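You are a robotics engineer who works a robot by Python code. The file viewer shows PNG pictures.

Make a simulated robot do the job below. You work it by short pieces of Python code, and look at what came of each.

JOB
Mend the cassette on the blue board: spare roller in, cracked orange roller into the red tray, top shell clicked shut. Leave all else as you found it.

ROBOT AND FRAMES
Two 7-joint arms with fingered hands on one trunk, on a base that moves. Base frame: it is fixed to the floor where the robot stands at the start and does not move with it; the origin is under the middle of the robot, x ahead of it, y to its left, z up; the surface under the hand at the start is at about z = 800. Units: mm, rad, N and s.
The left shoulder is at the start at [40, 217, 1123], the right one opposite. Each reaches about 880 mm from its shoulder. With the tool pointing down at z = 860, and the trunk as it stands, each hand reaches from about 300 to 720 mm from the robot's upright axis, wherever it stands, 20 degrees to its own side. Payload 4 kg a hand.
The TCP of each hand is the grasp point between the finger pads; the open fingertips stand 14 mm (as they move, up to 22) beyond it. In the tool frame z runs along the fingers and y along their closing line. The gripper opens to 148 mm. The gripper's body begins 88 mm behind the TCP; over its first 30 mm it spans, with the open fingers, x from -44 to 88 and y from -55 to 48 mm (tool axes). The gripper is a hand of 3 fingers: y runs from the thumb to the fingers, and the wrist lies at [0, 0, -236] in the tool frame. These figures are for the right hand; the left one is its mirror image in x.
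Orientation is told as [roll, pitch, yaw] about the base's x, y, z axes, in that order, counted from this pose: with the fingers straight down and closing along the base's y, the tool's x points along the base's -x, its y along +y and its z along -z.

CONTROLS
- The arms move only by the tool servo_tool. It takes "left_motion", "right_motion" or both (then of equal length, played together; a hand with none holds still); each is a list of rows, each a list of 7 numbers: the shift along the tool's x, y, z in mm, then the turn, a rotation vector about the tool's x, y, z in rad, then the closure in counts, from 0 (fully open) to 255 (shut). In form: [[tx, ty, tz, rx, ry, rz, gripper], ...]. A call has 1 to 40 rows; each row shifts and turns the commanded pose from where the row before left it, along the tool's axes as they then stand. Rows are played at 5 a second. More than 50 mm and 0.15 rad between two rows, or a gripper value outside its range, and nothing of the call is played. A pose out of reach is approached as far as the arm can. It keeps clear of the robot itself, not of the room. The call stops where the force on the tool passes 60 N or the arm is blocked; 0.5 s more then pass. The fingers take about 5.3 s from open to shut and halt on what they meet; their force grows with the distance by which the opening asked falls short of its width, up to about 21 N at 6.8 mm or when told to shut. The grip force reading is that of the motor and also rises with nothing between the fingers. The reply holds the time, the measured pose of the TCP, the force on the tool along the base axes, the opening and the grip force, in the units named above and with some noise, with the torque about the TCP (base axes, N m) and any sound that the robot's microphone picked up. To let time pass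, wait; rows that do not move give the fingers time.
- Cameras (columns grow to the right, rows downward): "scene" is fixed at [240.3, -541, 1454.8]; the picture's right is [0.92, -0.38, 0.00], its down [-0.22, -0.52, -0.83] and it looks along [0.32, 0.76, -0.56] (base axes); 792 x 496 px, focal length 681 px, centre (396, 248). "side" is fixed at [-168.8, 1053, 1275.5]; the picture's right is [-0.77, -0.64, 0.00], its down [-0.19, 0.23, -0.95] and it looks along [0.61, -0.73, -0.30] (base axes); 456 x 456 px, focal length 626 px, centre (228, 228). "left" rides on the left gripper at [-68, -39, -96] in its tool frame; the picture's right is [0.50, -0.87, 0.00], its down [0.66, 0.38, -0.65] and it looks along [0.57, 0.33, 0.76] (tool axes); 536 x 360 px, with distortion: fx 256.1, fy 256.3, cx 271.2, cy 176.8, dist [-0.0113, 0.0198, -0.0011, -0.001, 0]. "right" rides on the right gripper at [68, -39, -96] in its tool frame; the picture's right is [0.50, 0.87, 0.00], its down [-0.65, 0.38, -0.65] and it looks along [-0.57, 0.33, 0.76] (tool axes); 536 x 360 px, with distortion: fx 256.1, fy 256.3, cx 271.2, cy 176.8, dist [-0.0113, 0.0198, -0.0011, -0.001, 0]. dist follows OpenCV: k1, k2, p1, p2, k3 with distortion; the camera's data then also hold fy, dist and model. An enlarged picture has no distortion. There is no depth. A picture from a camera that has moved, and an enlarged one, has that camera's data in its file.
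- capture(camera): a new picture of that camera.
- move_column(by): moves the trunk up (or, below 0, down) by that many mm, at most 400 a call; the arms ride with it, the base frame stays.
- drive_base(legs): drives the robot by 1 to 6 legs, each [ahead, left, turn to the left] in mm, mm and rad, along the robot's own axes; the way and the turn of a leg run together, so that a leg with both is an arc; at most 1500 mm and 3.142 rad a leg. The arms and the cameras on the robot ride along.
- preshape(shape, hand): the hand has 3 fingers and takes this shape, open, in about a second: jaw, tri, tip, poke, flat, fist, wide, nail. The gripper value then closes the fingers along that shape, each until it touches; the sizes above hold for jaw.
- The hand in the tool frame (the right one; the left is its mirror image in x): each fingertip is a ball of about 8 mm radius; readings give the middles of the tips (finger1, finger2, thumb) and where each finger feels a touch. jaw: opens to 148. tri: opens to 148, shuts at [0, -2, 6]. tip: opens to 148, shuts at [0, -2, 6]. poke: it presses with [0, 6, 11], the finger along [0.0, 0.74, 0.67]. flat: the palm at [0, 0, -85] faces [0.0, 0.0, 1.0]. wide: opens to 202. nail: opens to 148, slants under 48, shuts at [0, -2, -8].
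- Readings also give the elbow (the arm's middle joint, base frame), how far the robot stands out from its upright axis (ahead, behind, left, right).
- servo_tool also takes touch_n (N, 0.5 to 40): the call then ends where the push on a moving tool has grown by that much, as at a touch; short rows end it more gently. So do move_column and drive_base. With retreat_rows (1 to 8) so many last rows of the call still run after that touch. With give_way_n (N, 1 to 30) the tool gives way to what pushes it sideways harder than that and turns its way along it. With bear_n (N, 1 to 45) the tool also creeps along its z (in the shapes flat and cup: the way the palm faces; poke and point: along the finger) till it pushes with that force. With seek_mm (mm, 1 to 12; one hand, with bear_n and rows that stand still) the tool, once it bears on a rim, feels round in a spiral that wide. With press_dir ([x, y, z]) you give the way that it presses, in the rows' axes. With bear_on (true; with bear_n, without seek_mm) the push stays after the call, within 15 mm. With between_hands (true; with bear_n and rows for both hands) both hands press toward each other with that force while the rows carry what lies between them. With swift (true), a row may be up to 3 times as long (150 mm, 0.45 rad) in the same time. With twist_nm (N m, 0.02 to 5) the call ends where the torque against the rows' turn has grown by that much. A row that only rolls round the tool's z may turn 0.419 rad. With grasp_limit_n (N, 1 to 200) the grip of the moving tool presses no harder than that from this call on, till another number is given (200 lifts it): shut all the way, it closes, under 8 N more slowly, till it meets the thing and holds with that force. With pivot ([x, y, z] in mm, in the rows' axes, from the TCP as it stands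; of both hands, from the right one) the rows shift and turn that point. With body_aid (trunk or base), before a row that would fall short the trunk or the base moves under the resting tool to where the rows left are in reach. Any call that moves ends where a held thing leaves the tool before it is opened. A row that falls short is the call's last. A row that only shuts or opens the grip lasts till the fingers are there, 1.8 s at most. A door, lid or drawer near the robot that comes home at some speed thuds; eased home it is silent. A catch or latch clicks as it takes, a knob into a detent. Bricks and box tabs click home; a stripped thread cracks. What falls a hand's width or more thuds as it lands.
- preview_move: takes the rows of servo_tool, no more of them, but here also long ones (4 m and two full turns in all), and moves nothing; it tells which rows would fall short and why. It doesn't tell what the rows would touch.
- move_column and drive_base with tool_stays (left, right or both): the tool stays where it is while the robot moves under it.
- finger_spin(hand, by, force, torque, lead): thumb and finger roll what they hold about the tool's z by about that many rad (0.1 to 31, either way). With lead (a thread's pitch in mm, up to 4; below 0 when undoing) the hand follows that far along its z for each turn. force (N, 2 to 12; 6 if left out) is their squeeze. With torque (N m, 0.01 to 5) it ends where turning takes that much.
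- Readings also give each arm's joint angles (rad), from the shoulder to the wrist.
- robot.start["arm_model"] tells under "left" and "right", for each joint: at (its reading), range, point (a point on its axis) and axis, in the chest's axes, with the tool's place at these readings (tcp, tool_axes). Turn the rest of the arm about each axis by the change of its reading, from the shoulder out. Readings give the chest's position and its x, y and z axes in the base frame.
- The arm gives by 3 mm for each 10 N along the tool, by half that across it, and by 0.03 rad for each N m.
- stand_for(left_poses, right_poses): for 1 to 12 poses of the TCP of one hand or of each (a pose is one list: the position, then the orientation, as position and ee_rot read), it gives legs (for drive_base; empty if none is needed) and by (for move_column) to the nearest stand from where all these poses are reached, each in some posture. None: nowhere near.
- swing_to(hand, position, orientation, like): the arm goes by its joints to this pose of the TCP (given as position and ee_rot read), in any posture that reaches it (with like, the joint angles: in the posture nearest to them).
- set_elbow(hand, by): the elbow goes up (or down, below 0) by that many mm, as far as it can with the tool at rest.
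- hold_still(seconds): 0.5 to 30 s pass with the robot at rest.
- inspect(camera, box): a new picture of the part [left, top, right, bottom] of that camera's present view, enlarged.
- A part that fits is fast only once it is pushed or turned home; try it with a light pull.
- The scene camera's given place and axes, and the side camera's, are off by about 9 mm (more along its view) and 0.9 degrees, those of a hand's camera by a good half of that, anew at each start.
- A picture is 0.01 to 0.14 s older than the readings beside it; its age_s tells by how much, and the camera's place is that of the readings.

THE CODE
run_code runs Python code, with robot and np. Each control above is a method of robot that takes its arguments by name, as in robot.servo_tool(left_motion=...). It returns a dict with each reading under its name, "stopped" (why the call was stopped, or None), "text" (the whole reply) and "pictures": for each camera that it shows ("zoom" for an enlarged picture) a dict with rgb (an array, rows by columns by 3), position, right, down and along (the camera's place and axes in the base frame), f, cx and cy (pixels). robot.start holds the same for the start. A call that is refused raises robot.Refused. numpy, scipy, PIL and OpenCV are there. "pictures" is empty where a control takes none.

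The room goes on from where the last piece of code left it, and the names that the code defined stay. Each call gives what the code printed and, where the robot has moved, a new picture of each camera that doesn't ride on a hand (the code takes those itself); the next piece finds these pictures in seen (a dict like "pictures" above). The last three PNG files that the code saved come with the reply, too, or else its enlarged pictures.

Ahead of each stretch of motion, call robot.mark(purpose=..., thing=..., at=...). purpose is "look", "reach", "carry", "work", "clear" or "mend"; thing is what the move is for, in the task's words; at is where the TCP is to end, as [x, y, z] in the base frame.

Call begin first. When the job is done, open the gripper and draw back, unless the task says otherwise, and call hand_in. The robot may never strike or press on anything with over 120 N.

Request:
begin()

```text
The code runs in /workdir/runs/start0.
clock: 0.0
left_position: [424.9, 153.1, 1008.7]
left_ee_rot: [0.0, 0.001, 0.0]
left_contact_force: [0.7, 0.4, 0.7]
left_ft_torque: [-0.01, -0.02, 0.03]
left_opening: 147.9
left_gripper_force: 0.2
left_shape: jaw
left_fingertips: [[-71.0, 41.2, 6.1], [70.7, 41.5, 6.3], [-0.9, -81.6, 5.9]]
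left_joint angles: [1.876, 0.661, -1.555, 2.0, -1.946, 2.028, -0.895]
left_elbow: [331.9, 417.6, 1218.1]
right_position: [494.1, -250.4, 1041.9]
right_ee_rot: [0.002, 0.002, 0.0]
right_contact_force: [0.7, 0.9, 0.1]
right_ft_torque: [0.01, -0.01, 0.02]
right_opening: 148.1
right_gripper_force: 0.1
right_shape: jaw
right_fingertips: [[70.5, 41.3, 5.6], [-71.0, 40.5, 5.7], [0.6, -81.9, 5.9]]
right_joint angles: [1.869, 0.777, -1.508, 1.686, -2.152, 2.279, 1.691]
right_elbow: [311.0, -451.4, 1210.7]
trunk travel left (down, up): [-293.0, 212.0]
robot x, y, heading: [2.6, 0.4, 0.002]
stands out: [577.0, 276.0, 479.0, 521.0]
chest position: [5.6, -0.2, 1121.7]
chest axes: [[1.0, 0.0, -0.0045], [0.0, 1.0, 0.0003], [0.0045, -0.0003, 1.0]]
at 0 s; pictures: scene, side
```

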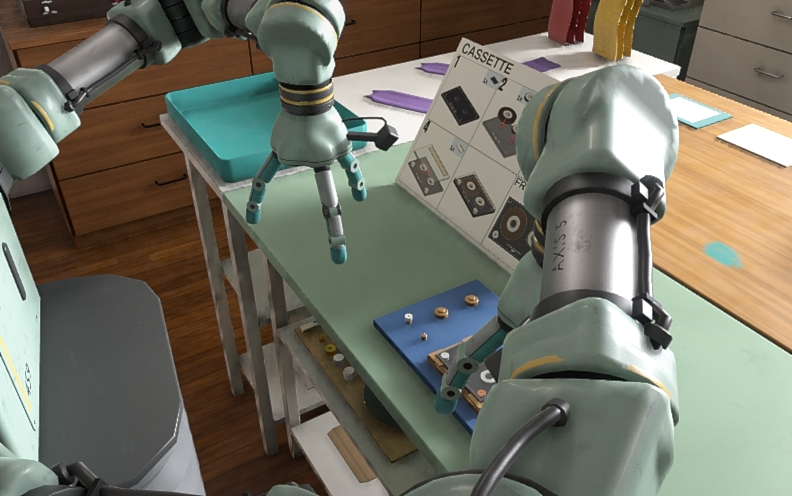

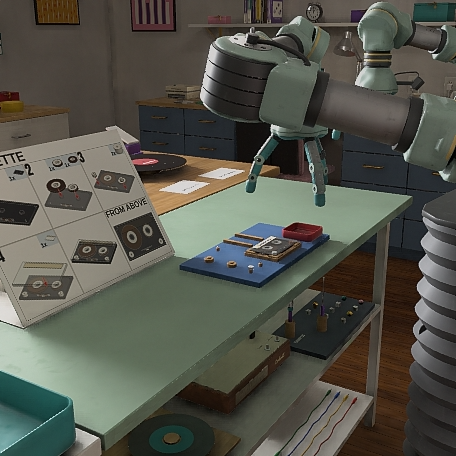

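```python
from PIL import Image
import os
def save(p,name):
    Image.fromarray(np.asarray(p['rgb']).astype(np.uint8)).save(name)
print(robot.start.keys())
r=robot.capture(camera='right'); p=r['pictures']; print(p.keys()); 
R0=p['right']; save(R0,'r0.png'); print({k:v for k,v in R0.items() if k!='rgb'})
r=robot.capture(camera='left'); L0=r['pictures']['left']; save(L0,'l0.png')
r=robot.inspect(camera='side',box=[170,195,340,305]); save(r['pictures']['zoom'],'z.png')
print(r['text'])
```

```text
dict_keys(['stopped', 'text', 'clock', 'left_position', 'left_ee_rot', 'left_contact_force', 'left_ft_torque', 'left_opening', 'left_gripper_force', 'left_shape', 'left_fingertips', 'left_joint angles', 'left_elbow', 'right_position', 'right_ee_rot', 'right_contact_force', 'right_ft_torque', 'right_opening', 'right_gripper_force', 'right_shape', 'right_fingertips', 'right_joint angles', 'right_elbow', 'trunk travel left (down, up)', 'robot x, y, heading', 'stands out', 'chest position', 'chest axes', 'pictures', 'arm_model'])
dict_keys(['right'])
{'position': array([ 427.6, -288.8, 1140.9]), 'right': array([-0.5002,  0.8659,  0.0015]), 'down': array([0.6562, 0.378 , 0.6531]), 'along': array([ 0.5649,  0.3277, -0.7573]), 'f': 256.1, 'cx': 271.2, 'cy': 176.8, 'fy': 256.3, 'dist': array([-0.0113,  0.0198, -0.0011, -0.001 ,  0.    ]), 'model': 'radial', 'age_s': 0.047}
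2.68 times; it has an f, cx and cy of its own
at 0 s; pictures: r0.png, l0.png, z.png
```

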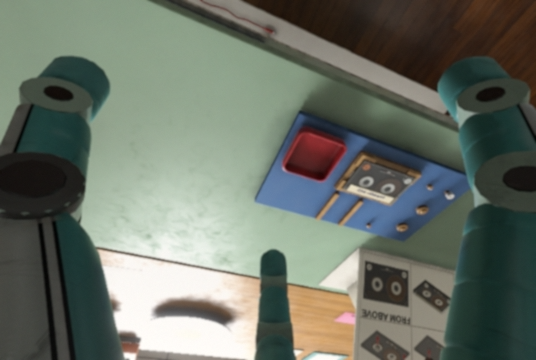

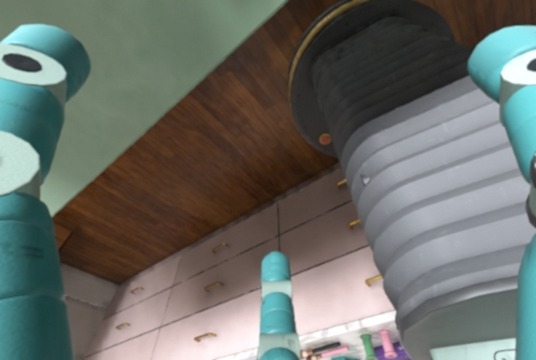

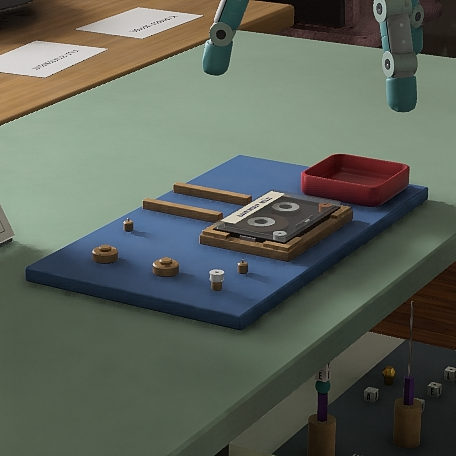

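```python
def zoom(cam,box,name,up=1):
    r=robot.inspect(camera=cam,box=box); p=r['pictures']['zoom']
    im=Image.fromarray(np.asarray(p['rgb']).astype(np.uint8))
    if up!=1: im=im.resize((int(im.width*up),int(im.height*up)),Image.LANCZOS)
    im.save(name); return p
a=zoom('side',[0,130,180,310],'a.png',2)
b=zoom('scene',[390,30,590,270],'b.png',2)
c=zoom('right',[280,120,470,250],'c.png',2)
print(a['rgb'].shape,b['rgb'].shape,c['rgb'].shape)
```

```text
(456, 456, 3) (496, 792, 3) (357, 536, 3)
at 0 s; pictures: a.png, b.png, c.png
```

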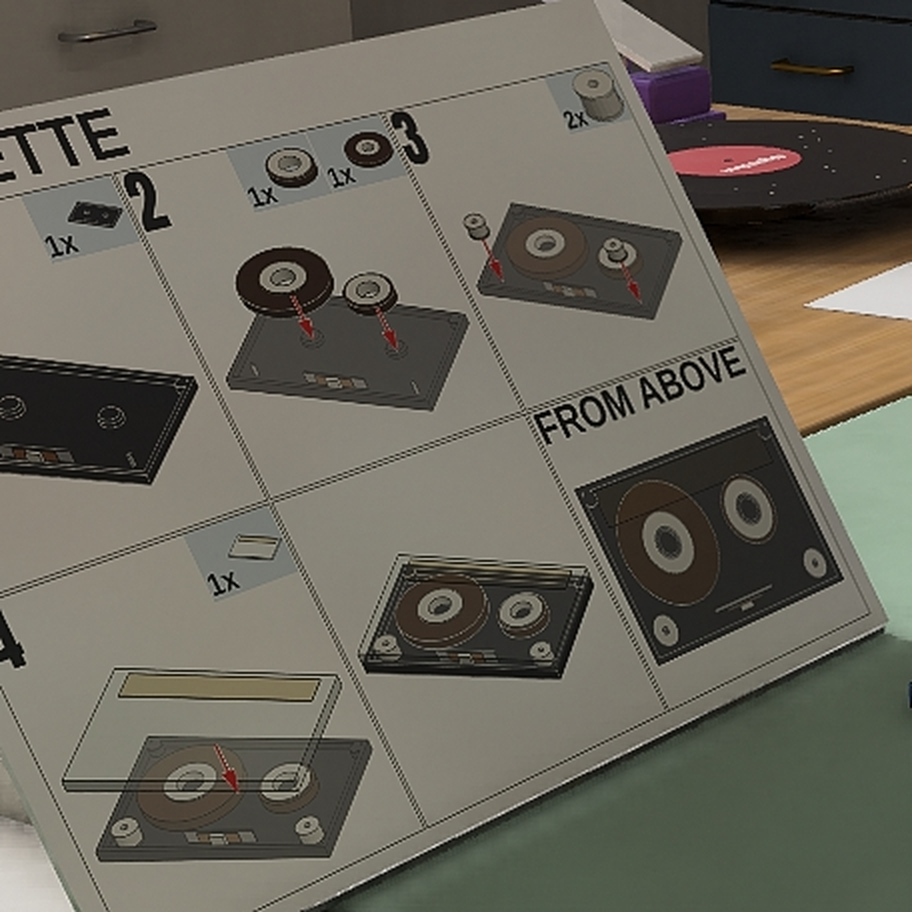

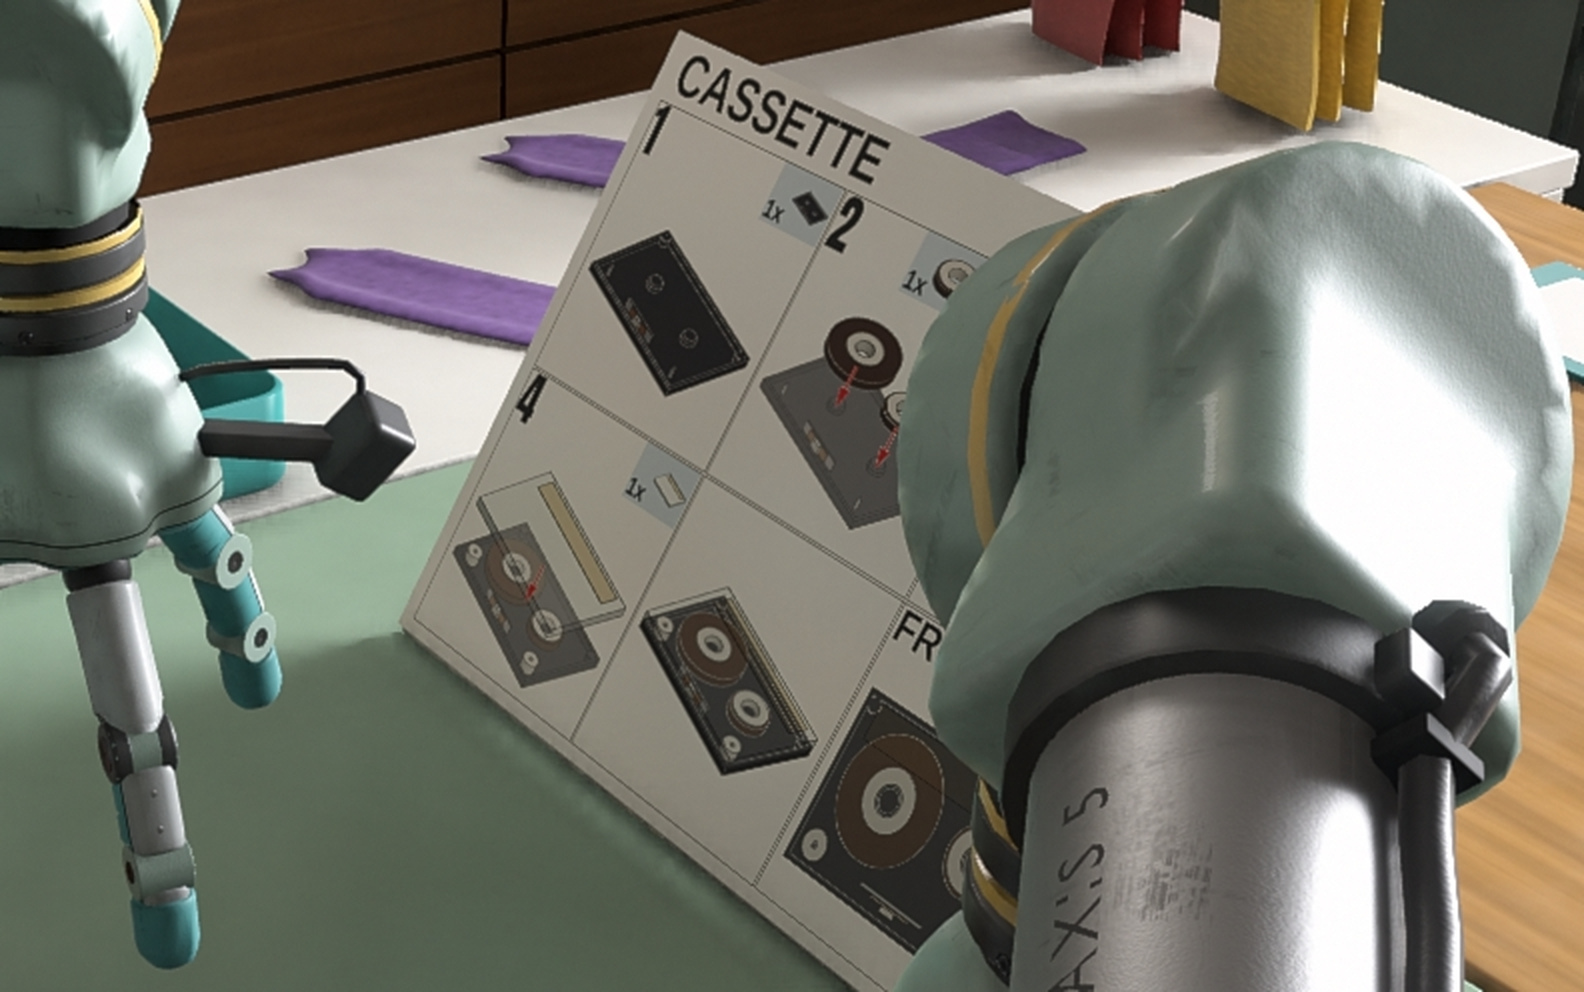

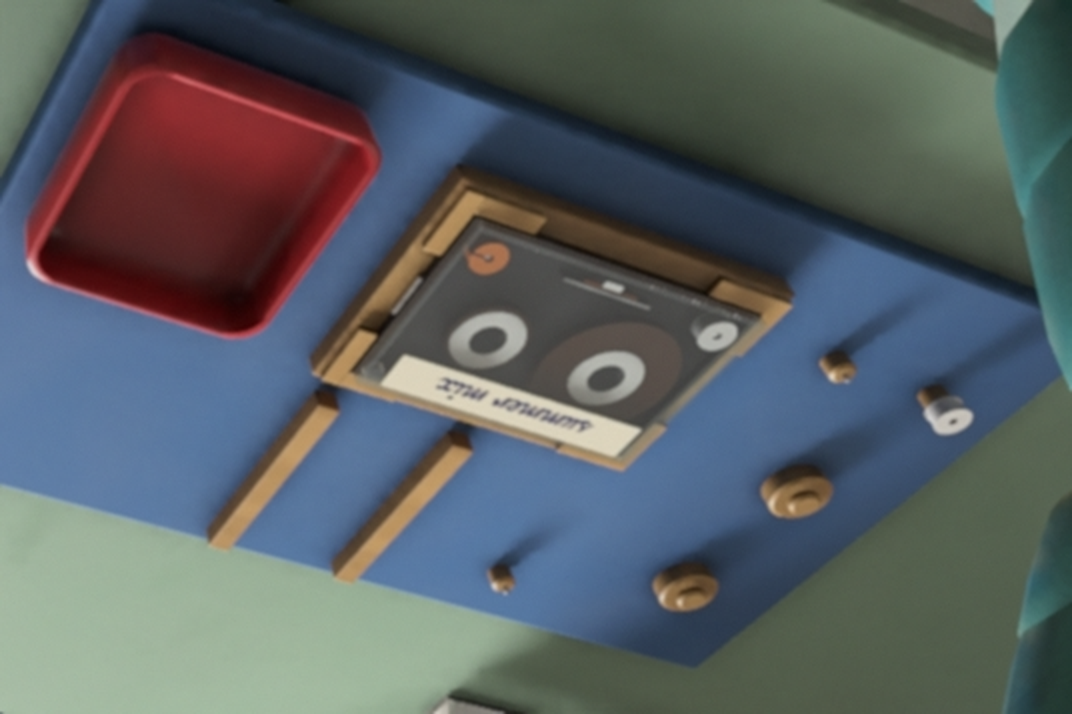

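```python
a=zoom('side',[236,210,312,286],'a.png',2.5)
b=zoom('scene',[395,285,527,420],'b.png',2)
c=zoom('right',[333,146,423,206],'c.png',2.5)
for q in (a,b,c): print({k:v for k,v in q.items() if k!='rgb'})
```

```text
{'position': array([-168.8, 1053. , 1275.5]), 'right': array([-0.7665, -0.6423,  0.    ]), 'down': array([-0.1931,  0.2305, -0.9537]), 'along': array([ 0.6125, -0.731 , -0.3007]), 'f': 3758.5, 'cx': -48.0, 'cy': 108.0, 'age_s': 0.051}
{'position': array([ 240.3, -541. , 1454.8]), 'right': array([ 0.9231, -0.3846,  0.    ]), 'down': array([-0.2155, -0.5172, -0.8283]), 'along': array([ 0.3186,  0.7646, -0.5602]), 'f': 2503.4, 'cx': 157.2, 'cy': -135.9, 'age_s': 0.04}
{'position': array([ 427.6, -288.8, 1140.9]), 'right': array([-0.5002,  0.8659,  0.0015]), 'down': array([0.6562, 0.378 , 0.6531]), 'along': array([ 0.5649,  0.3277, -0.7573]), 'f': 1517.3, 'cx': -366.8, 'cy': 182.7, 'age_s': 0.047}
at 0 s; pictures: a.png, b.png, c.png
```

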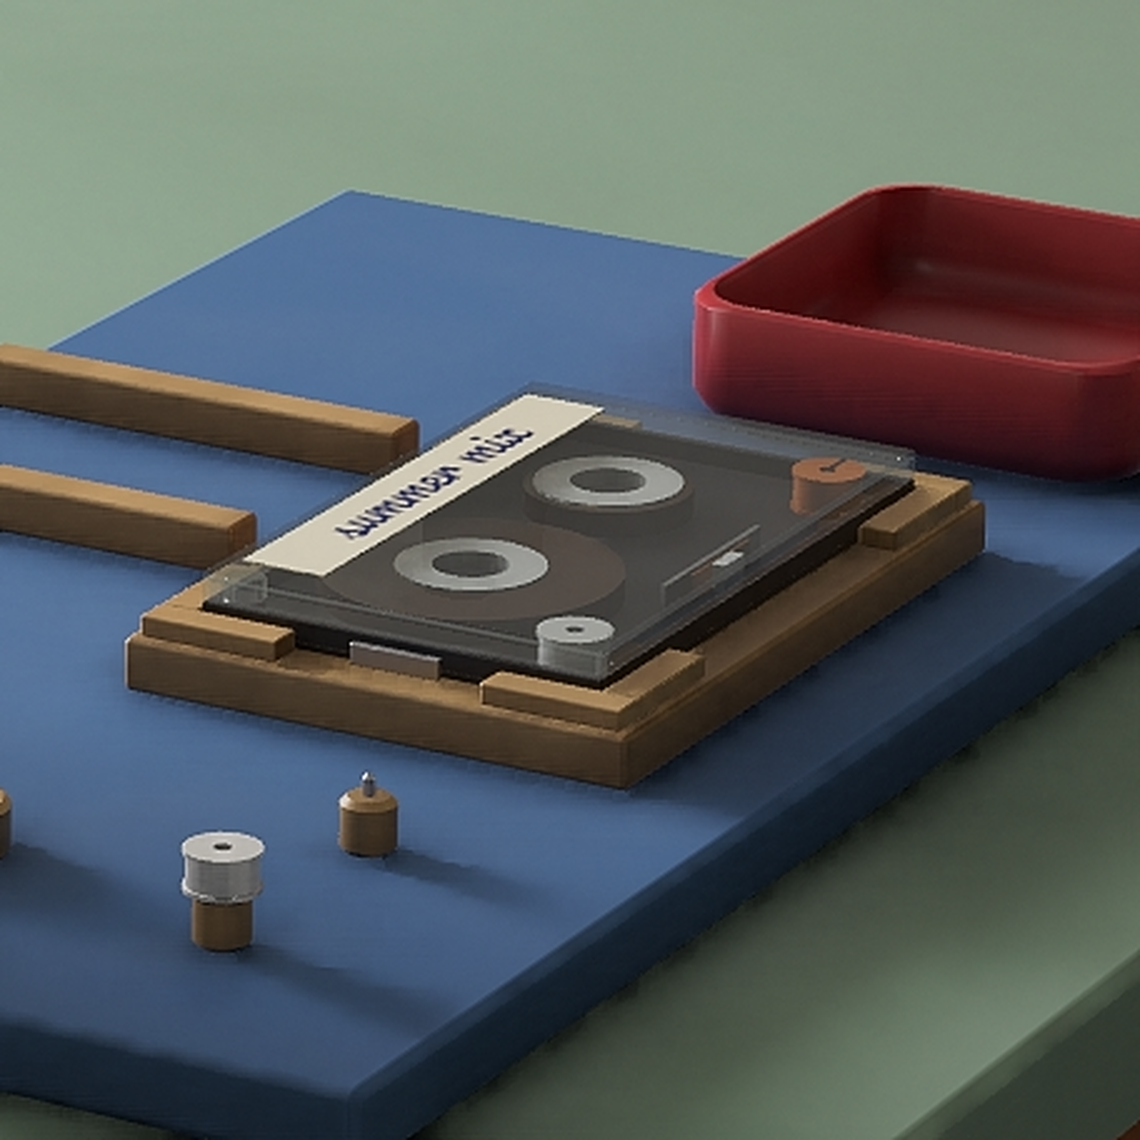

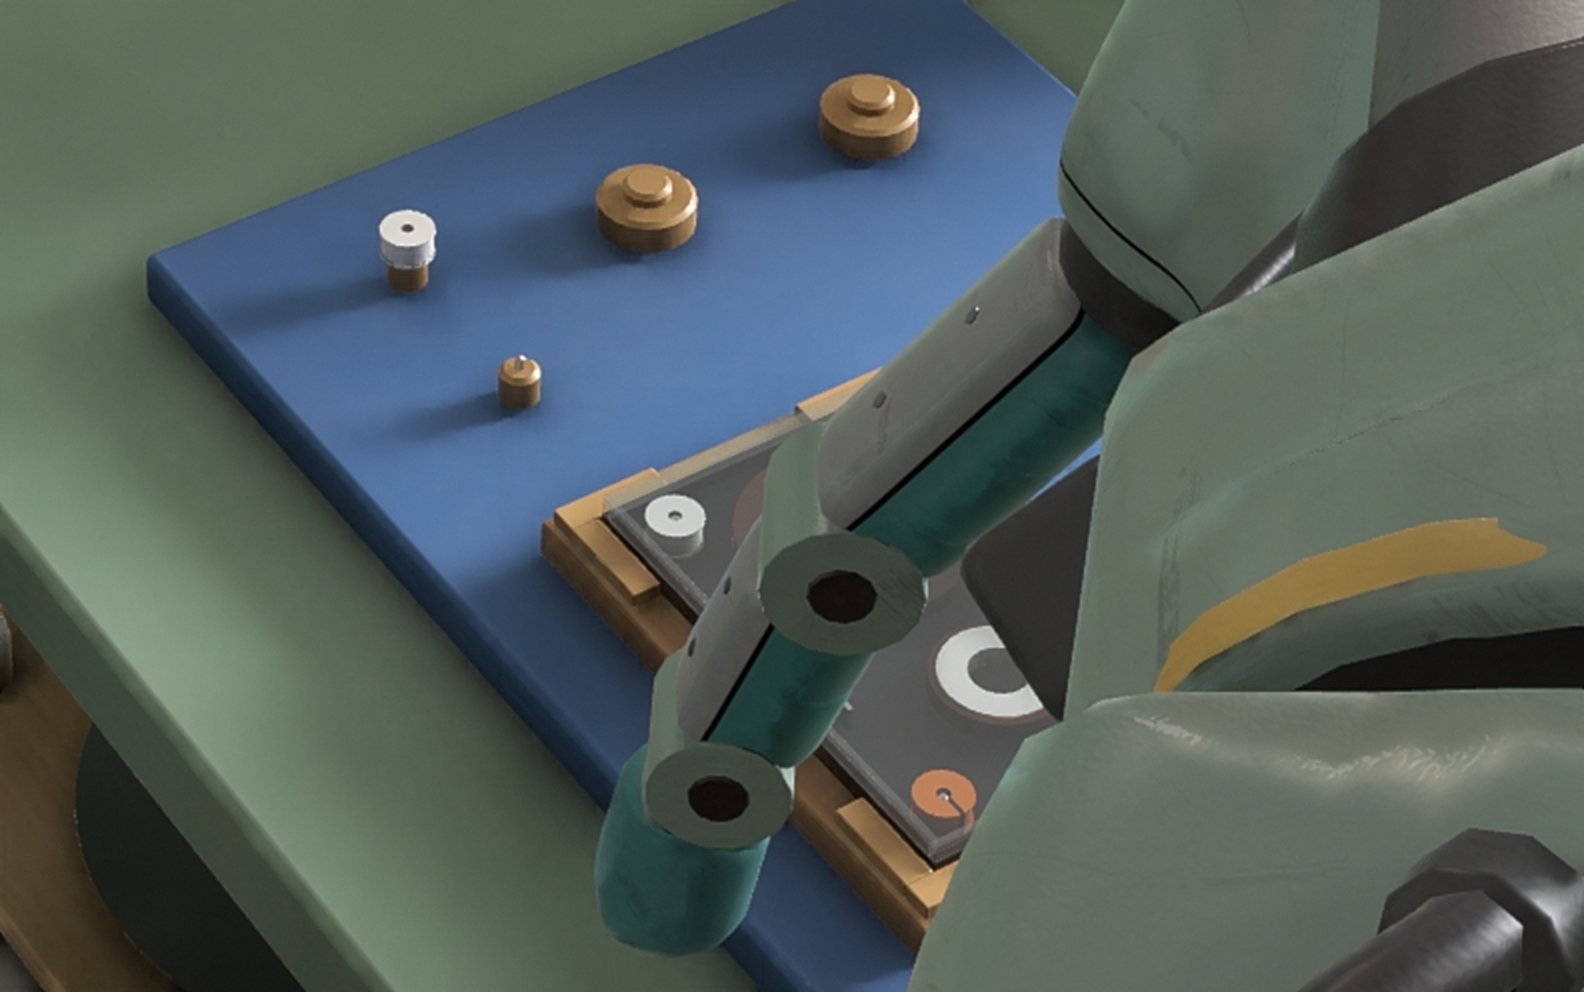

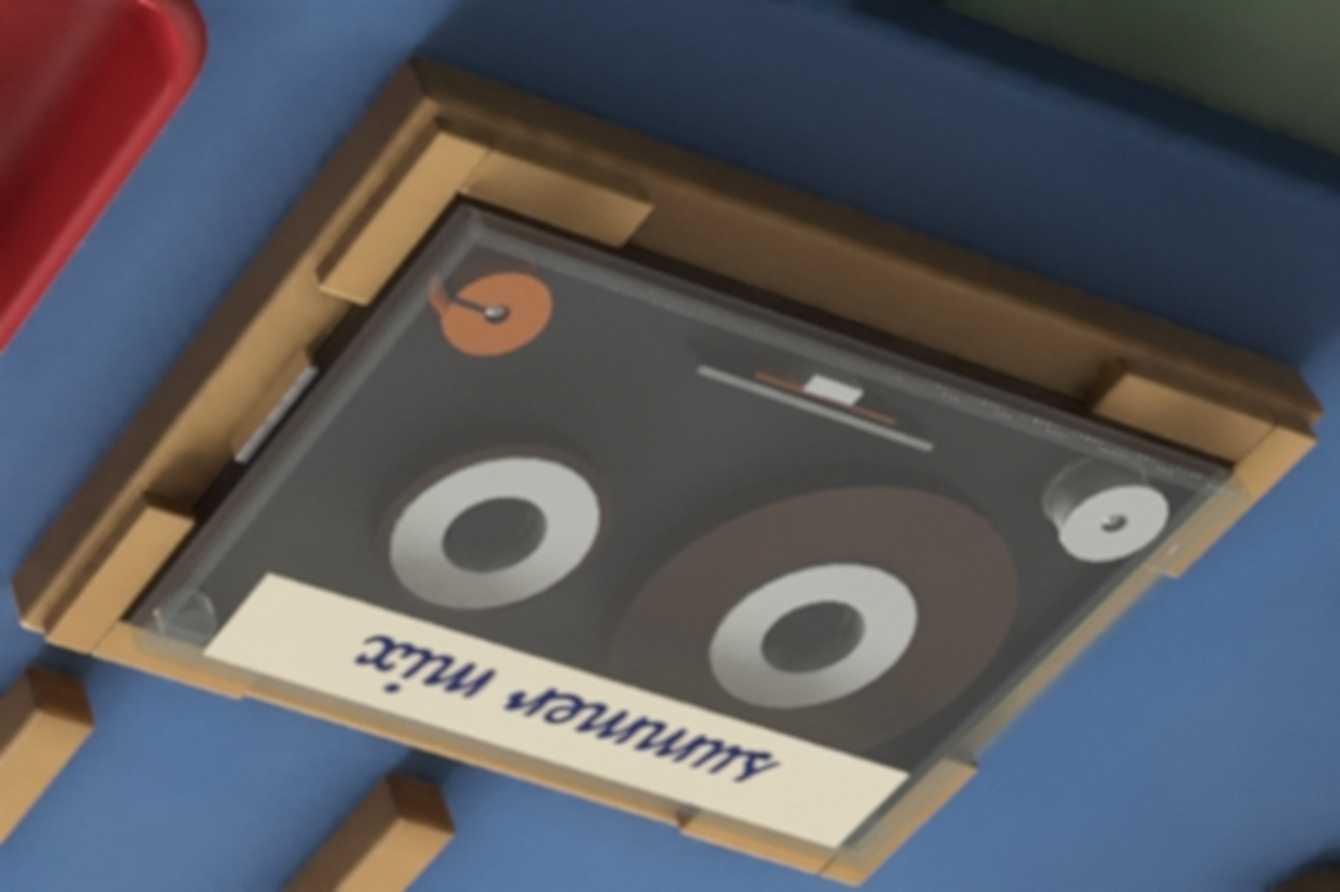

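```python
from scipy.spatial.transform import Rotation as Rot
from scipy.optimize import least_squares
np.set_printoptions(precision=2,suppress=True,linewidth=150)
def ray(p,u,v,up=1):
    u=(u+0.5)/up-0.5; v=(v+0.5)/up-0.5
    d=p['along']+p['right']*(u-p['cx'])/p['f']+p['down']*(v-p['cy'])/p.get('fy',p['f'])
    return np.array(p['position'],float),d/np.linalg.norm(d)
def tri(rs):
    A=np.zeros((3,3));B=np.zeros(3)
    for o,d in rs:
        M=np.eye(3)-np.outer(d,d);A+=M;B+=M@o
    x=np.linalg.solve(A,B)
    return x,[round(float(np.linalg.norm(np.cross(x-o,d))),1) for o,d in rs]
def onz(r,z):
    o,d=r; return o+d*(z-o[2])/d[2]
A0,B0,C0=a,b,c
pts={'orange':[(828,468),(943,795),(496,313)],'white':[(575,629),(675,516),(1114,523)],'spare':[(222,846),(407,228),None],'hubS':[(607,481),(998,672),(494,533)],'hubL':[(471,564),None,(813,636)]}
for k,v in pts.items():
    rs=[ray(p,*uv,up) for p,uv,up in zip((a,b,c),v,(2.5,2,2.5)) if uv]
    print(k,*tri(rs),[onz(r,830) for r in rs])
print(robot.start['arm_model'])
```

```text
orange [565.22 -36.4  834.96] [2.5, 4.3, 3.2] [array([569.03, -45.62, 830.  ]), array([569.84, -26.81, 830.  ]), array([568.28, -35.95, 830.  ])]
white [553.74  42.83 834.23] [2.7, 4.0, 2.7] [array([556.17,  35.72, 830.  ]), array([558.02,  52.28, 830.  ]), array([556.31,  43.99, 830.  ])]
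spare [541.13 138.86 833.42] [2.7, 2.7] [array([541.89, 134.65, 830.  ]), array([545.59, 145.18, 830.  ])]
hubS [588.63 -13.7  833.76] [2.5, 4.3, 3.3] [array([590.58, -19.78, 830.  ]), array([592.66,  -4.8 , 830.  ]), array([591.46, -14.1 , 830.  ])]
hubL [583.03  25.45 831.73] [1.1, 1.1] [array([583.88,  22.84, 830.  ]), array([585.11,  28.24, 830.  ])]
{'left': {'at': [1.87588, 0.66131, -1.55596, 1.99962, -1.94674, 2.02825, -0.895], 'range': [[-1.15192, 2.96706], [-0.40143, 2.56563], [-2.56563, 2.56563], [0.03491, 2.51327], [-2.86234, 2.86234], [-2.86234, 2.86234], [-3.00197, 3.00197]], 'point': [[34.9, 146.8, 0.9], [34.9, 216.9, 0.9], [117.3, 284.3, 27.2], [326.9, 417.6, 94.7], [373.8, 338.0, 111.2], [414.5, 154.2, 127.0], [414.9, 154.2, 72.0]], 'axis': [[0.0, -1.0, 0.0003], [-0.3048, 0.0003, 0.9524], [-0.7516, -0.6142, -0.2403], [0.3134, -0.012, -0.9495], [-0.2152, 0.973, -0.0834], [0.5377, 0.6761, 0.5037], [-0.0074, 0.0008, 1.0]], 'slides': [False, False, False, False, False, False, False], 'tcp': [416.2, 154.0, -108.7], 'tool_axes': [[-1.0, -0.0003, -0.0074], [-0.0002, 1.0, -0.0008], [0.0074, -0.0008, -1.0]]}, 'right': {'at': [1.86872, 0.7765, -1.50709, 1.68669, -2.15182, 2.27923, 1.69053], 'range': [[-1.15192, 2.96706], [-0.40143, 2.56563], [-2.56563, 2.56563], [0.03491, 2.51327], [-2.86234, 2.86234], [-2.86234, 2.86234], [-3.00197, 3.00197]], 'point': [[34.9, -146.0, 1.0], [34.9, -216.2, 1.1], [109.5, -292.9, 24.4], [303.1, -450.7, 86.9], [376.0, -399.1, 115.7], [482.8, -250.2, 161.5], [483.3, -250.1, 106.5]], 'axis': [[0.0, -1.0, 0.0003], [0.2979, -0.0003, -0.9546], [0.681, -0.7007, 0.2128], [-0.3399, -0.0451, 0.9394], [0.5656, 0.7883, 0.2424], [-0.0995, 0.8599, -0.5007], [0.0078, 0.0003, -1.0]], 'slides': [False, False, False, False, False, False, False], 'tcp':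 [484.7, -250.1, -74.2], 'tool_axes': [[-1.0, 0.0, -0.0078], [0.0, 1.0, 0.0003], [0.0078, 0.0003, -1.0]]}}
at 0 s; pictures: none, as the robot has not moved
```

```python
def proj(p,X,up=1):
    v=np.array(X,float)-p['position']; z=v@p['along']
    u=p['cx']+p['f']*(v@p['right'])/z; w=p['cy']+p.get('fy',p['f'])*(v@p['down'])/z
    return np.stack([(u+0.5)*up-0.5,(w+0.5)*up-0.5],-1)
pts={'lid NR':[(914,452),(935,842),(478,220)],'lid NL':[(606,655),(603,497),(1250,490)],'lid FL':[(203,570),None,(845,870)],'lid FR':[(528,381),None,(143,645)],
'nest top NL':[(626,737),(542,527),(1322,415)],'nest bot NL':[(626,788),(542,553),(1290,367)],'nest top NR':[(985,503),None,(430,97)],'nest bot NR':[(985,551),None,(415,58)],
'peg':[(368,772),(521,357),None],'rail2 end':[(256,512),None,(453,830)],'rail1 end':[(417,419),None,(35,705)]}
for k,v in pts.items():
    rs=[ray(p,*uv,up) for p,uv,up in zip((a,b,c),v,(2.5,2,2.5)) if uv]
    print(k,*tri(rs),[onz(r,833) for r in rs])
# vertical scale in side view
X=np.array([545,50,830.]);print(proj(a,X,2.5)-proj(a,X+[0,0,1],2.5))
def rect(p,z,x0,x1,y0,y1,s,name):
    import cv2
    xs=np.arange(x1,x0,-1/s); ys=np.arange(y1,y0,-1/s)
    G=np.stack(list(np.meshgrid(xs,ys,indexing='ij'))+[np.full((len(xs),len(ys)),z)],-1)
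    uv=proj(p,G).astype(np.float32)
    im=cv2.remap(np.asarray(p['rgb']).astype(np.uint8),uv[...,0],uv[...,1],cv2.INTER_CUBIC)
    if name: Image.fromarray(im).save(name)
    return im
d=zoom('right',[250,100,480,253],'d.png')
rect(d,820,480,740,-180,200,4,'top.png')
e=zoom('side',[243,236,283,276],'e.png',2.5)
```

```text
lid NR [557.31 -47.07 836.43] [2.5, 4.9, 3.4] [array([558.52, -52.48, 833.  ]), array([561.91, -38.16, 833.  ]), array([558.83, -48.58, 833.  ])]
lid NL [542.94  50.86 835.25] [2.9, 4.4, 2.8] [array([541.7 ,  48.49, 833.  ]), array([546.67,  58.91, 833.  ]), array([544.42,  49.69, 833.  ])]
lid FL [607.7   55.93 833.4 ] [1.0, 1.0] [array([606.49,  56.34, 833.  ]), array([609.04,  57.4 , 833.  ])]
lid FR [620.61 -40.39 834.37] [0.5, 0.5] [array([622.07, -43.05, 833.  ]), array([622.07, -38.87, 833.  ])]
nest top NL [534.43  57.25 826.73] [2.6, 3.5, 2.5] [array([520.49,  73.33, 833.  ]), array([533.22,  56.03, 833.  ]), array([533.39,  47.59, 833.  ])]
nest bot NL [534.42  57.24 819.37] [2.8, 4.2, 2.8] [array([509.08,  89.25, 833.  ]), array([530.41,  49.95, 833.  ]), array([530.62,  39.16, 833.  ])]
nest top NR [551.38 -59.1  825.71] [1.3, 1.3] [array([537.58, -39.75, 833.  ]), array([549.81, -63.53, 833.  ])]
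nest bot NR [551.1  -58.75 818.5 ] [1.6, 1.6] [array([525.8 , -21.99, 833.  ]), array([547.04, -68.09, 833.  ])]
peg [547.13  99.07 830.87] [2.6, 2.6] [array([539.11, 106.51, 833.  ]), array([548.84,  99.27, 833.  ])]
rail2 end [629.06  16.48 827.38] [1.5, 1.5] [array([616.26,  31.43, 833.  ]), array([627.1 ,  12.33, 833.  ])]
rail1 end [639.69 -37.82 825.21] [0.9, 0.9] [array([624.01, -17.73, 833.  ]), array([635.48, -43.32, 833.  ])]
[-0.16  6.78]
at 0 s; pictures: d.png, top.png, e.png
```

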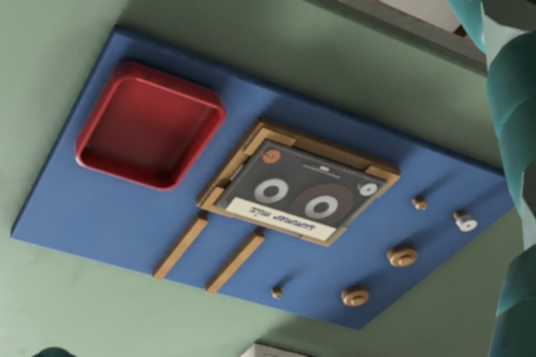

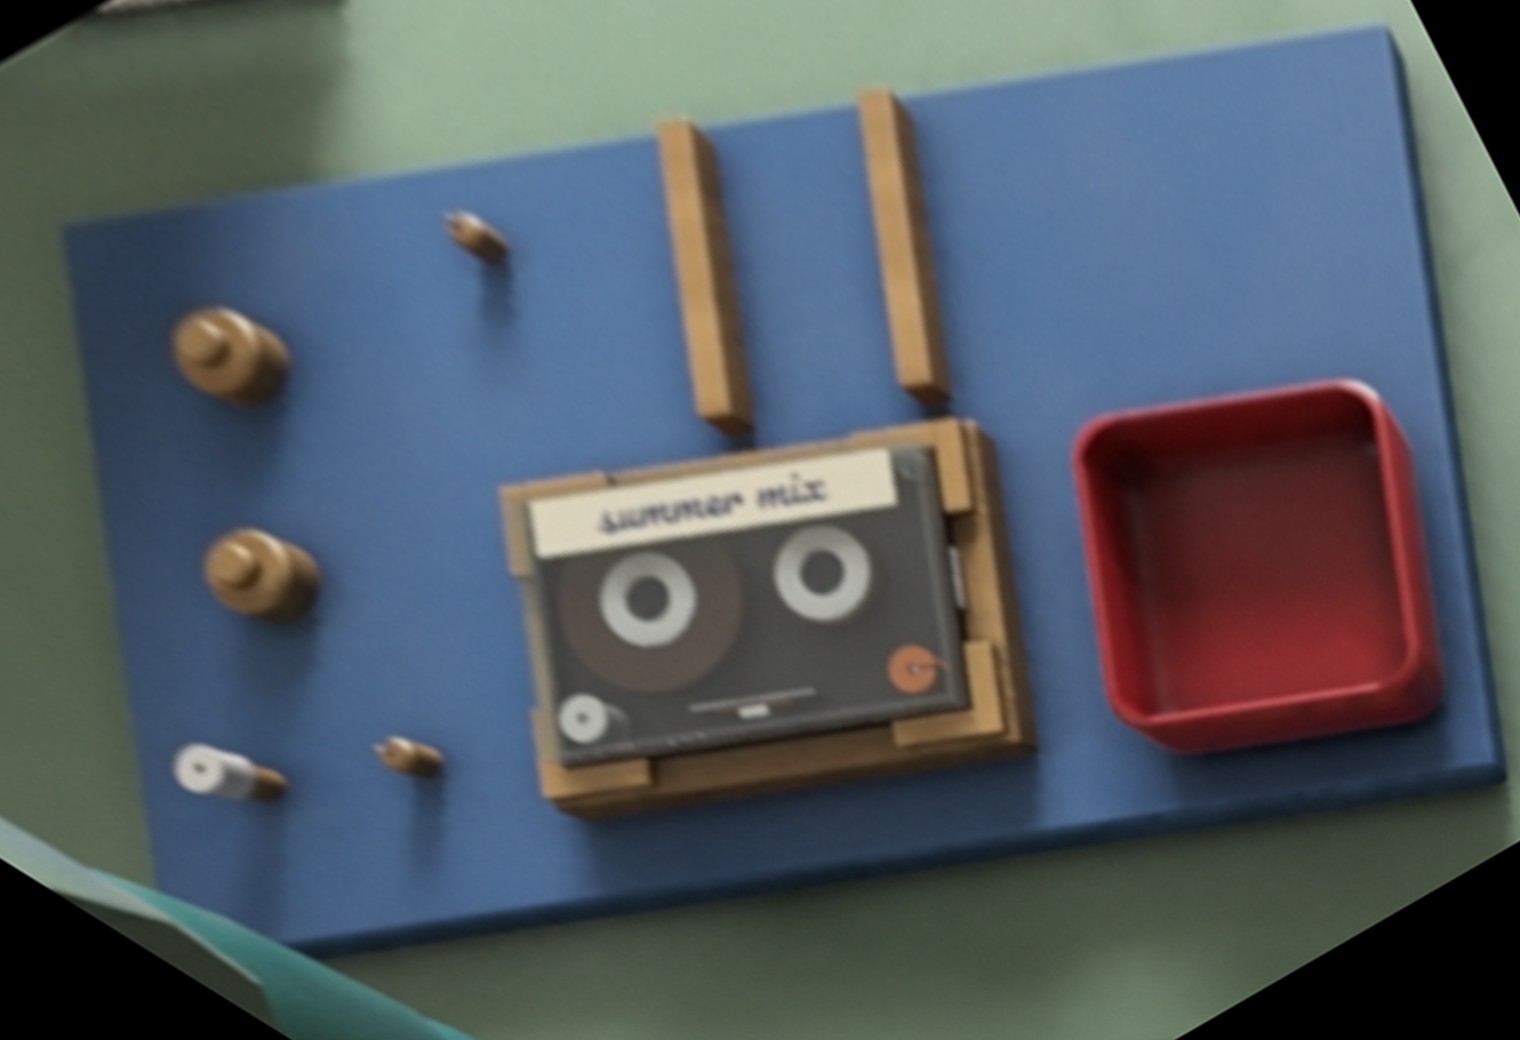

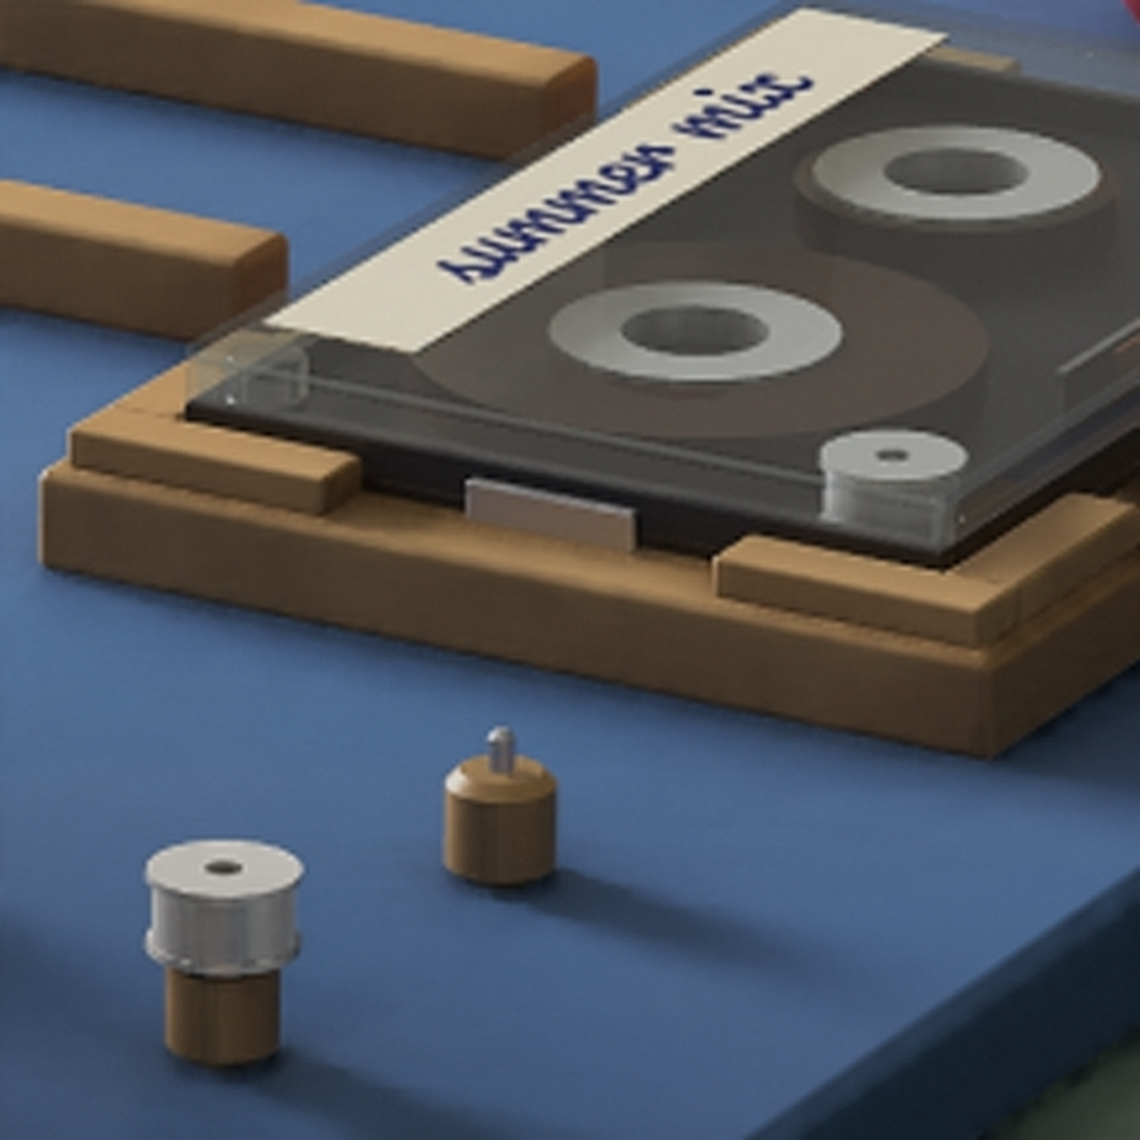

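```python
zoom('side',[8,245,84,321],'a.png',2.5)
zoom('scene',[415,70,547,153],'b.png',2)
zoom('side',[240,140,335,215],'c.png',2.5);
```

```text
at 0 s; pictures: a.png, b.png, c.png
```

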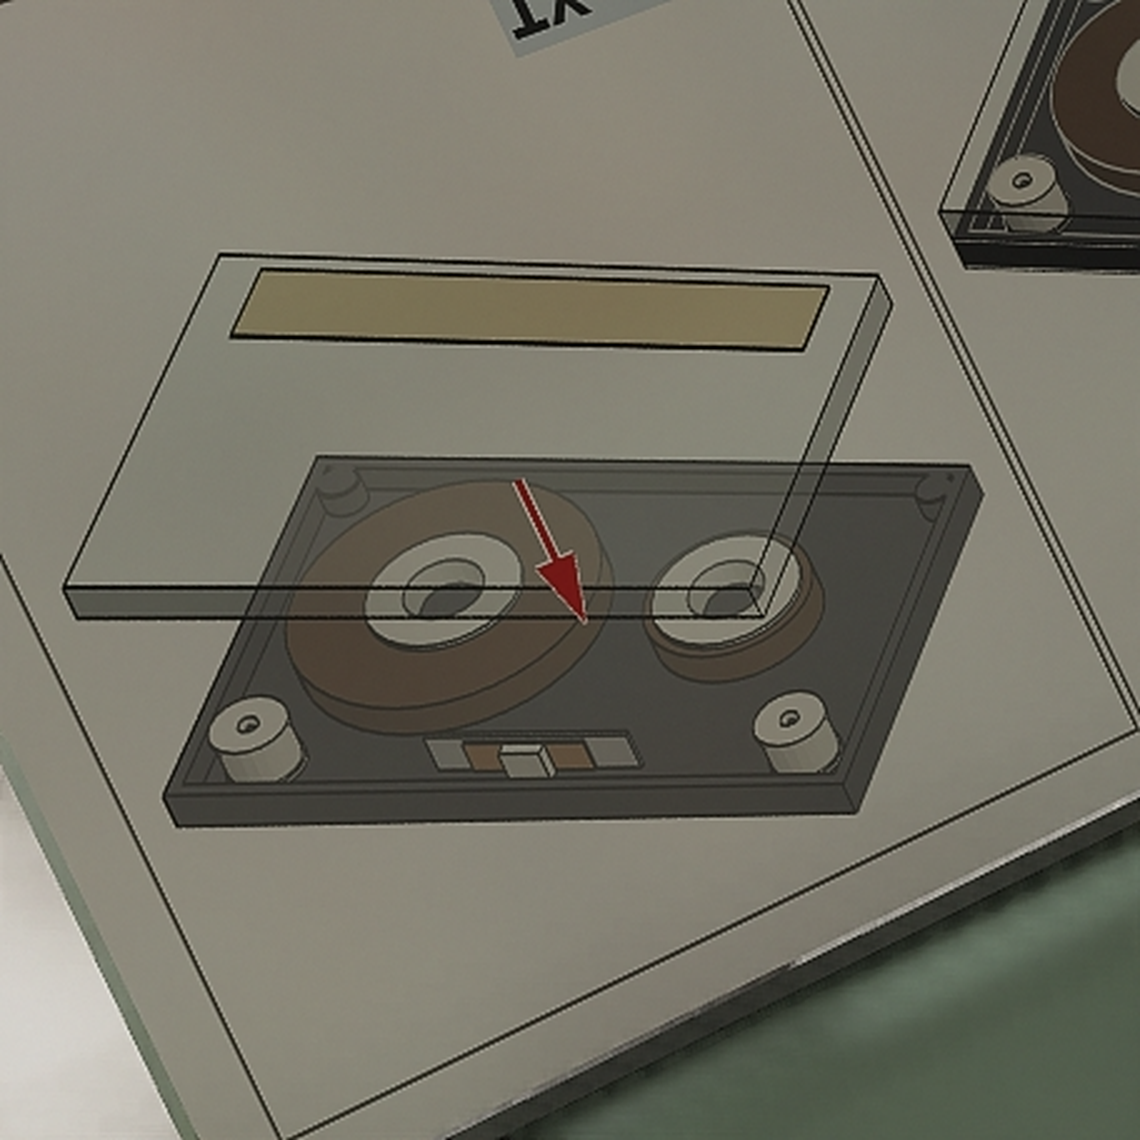

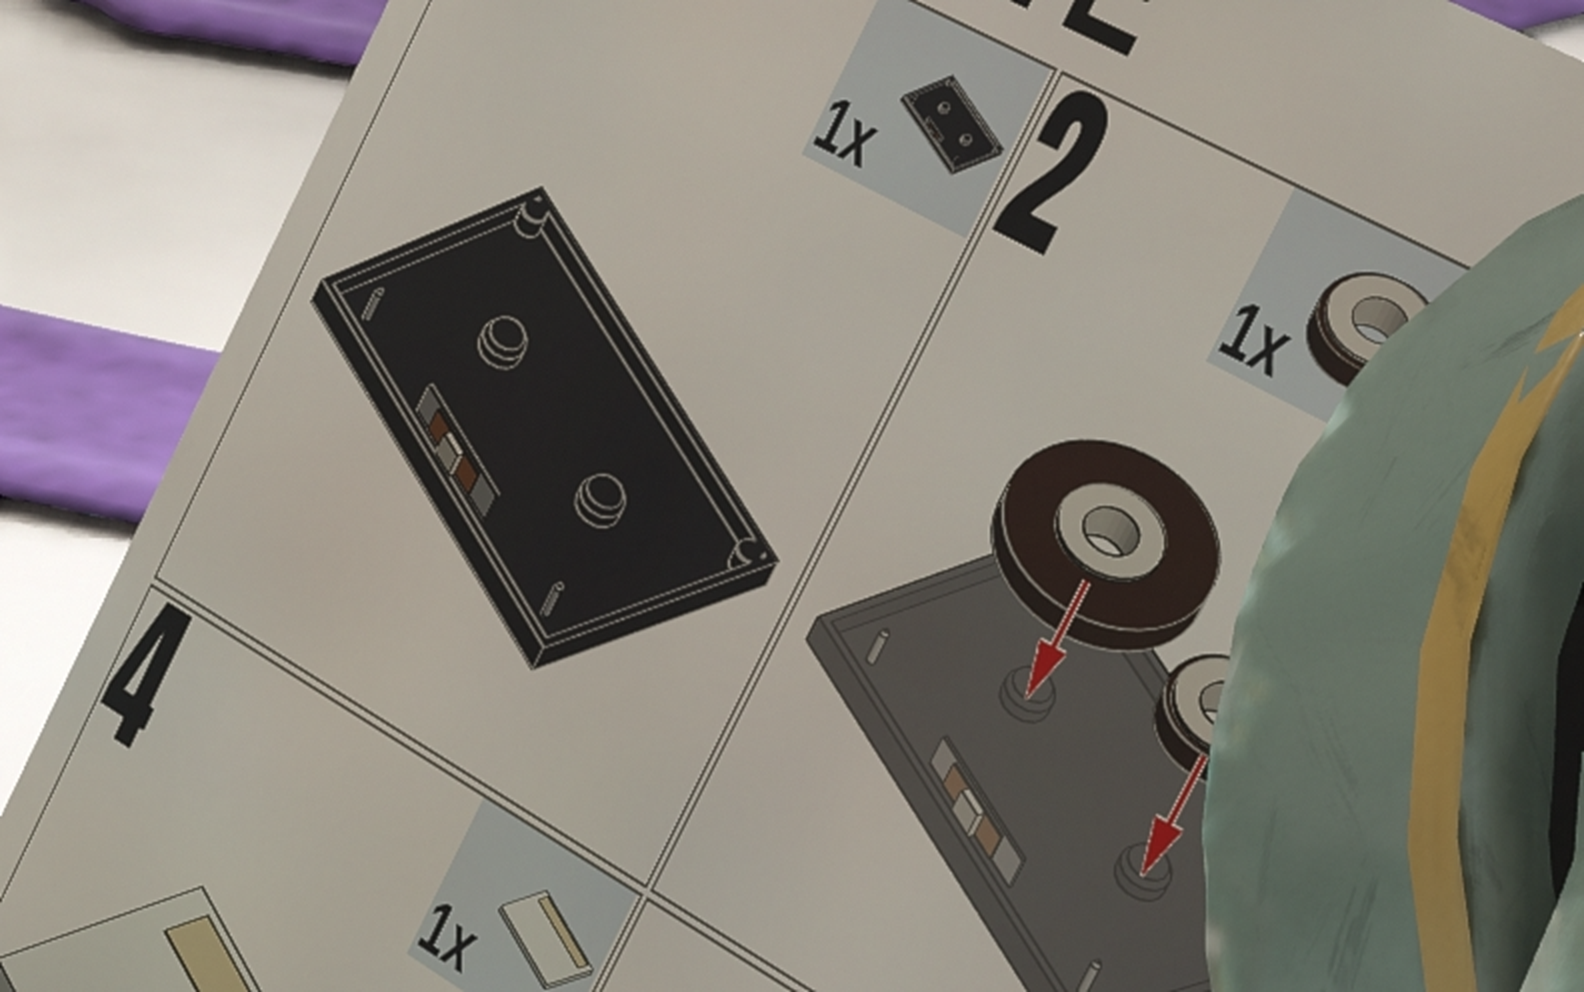

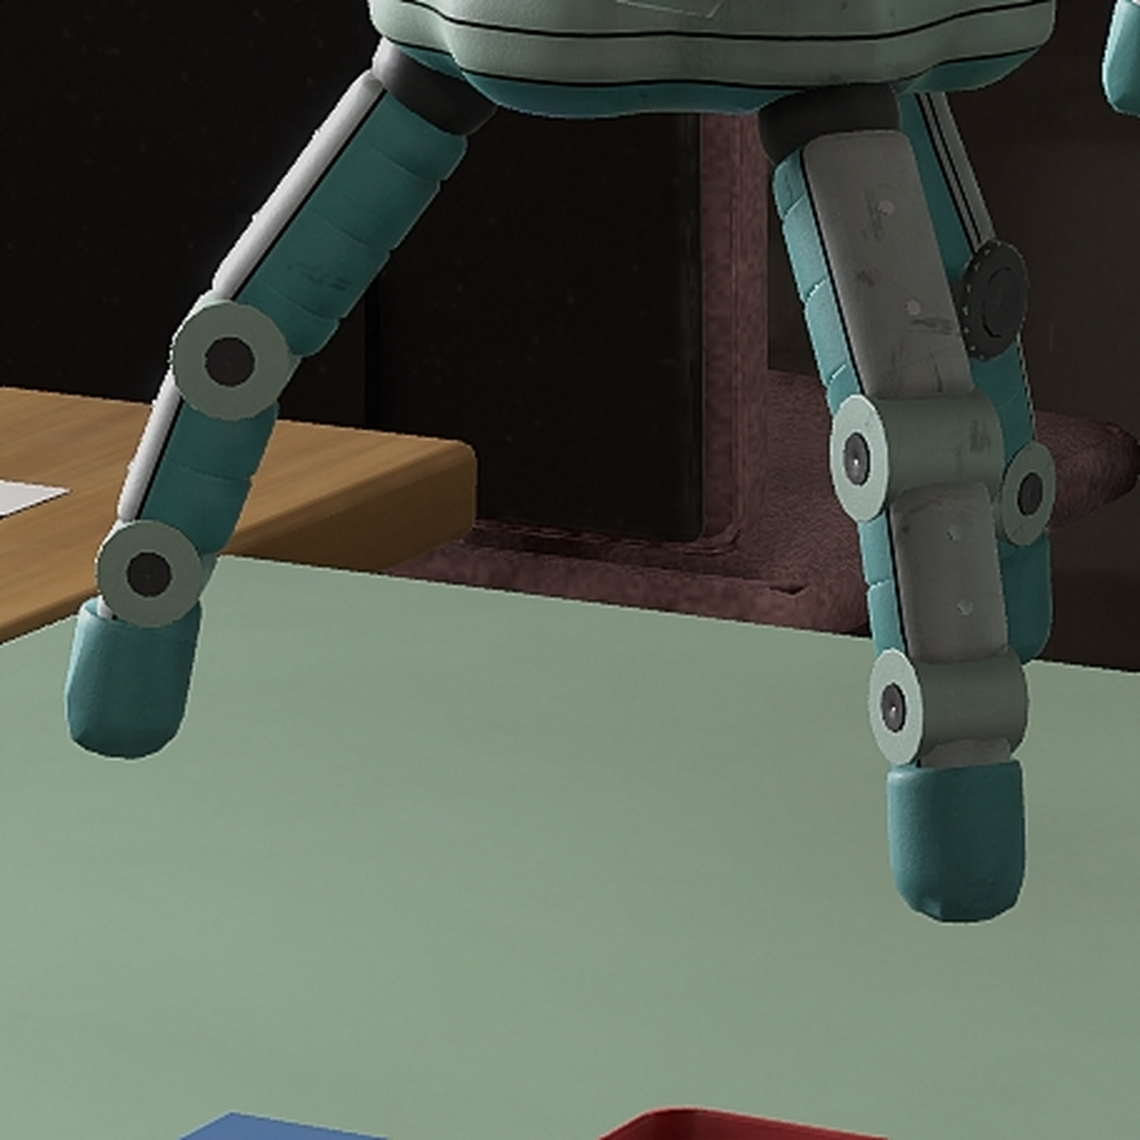

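```python
zoom('scene',[400,145,532,228],'a.png',2)
zoom('scene',[270,185,402,268],'b.png',2)
zoom('side',[65,205,170,290],'c.png',2.5);
```

```text
at 0 s; pictures: a.png, b.png, c.png
```

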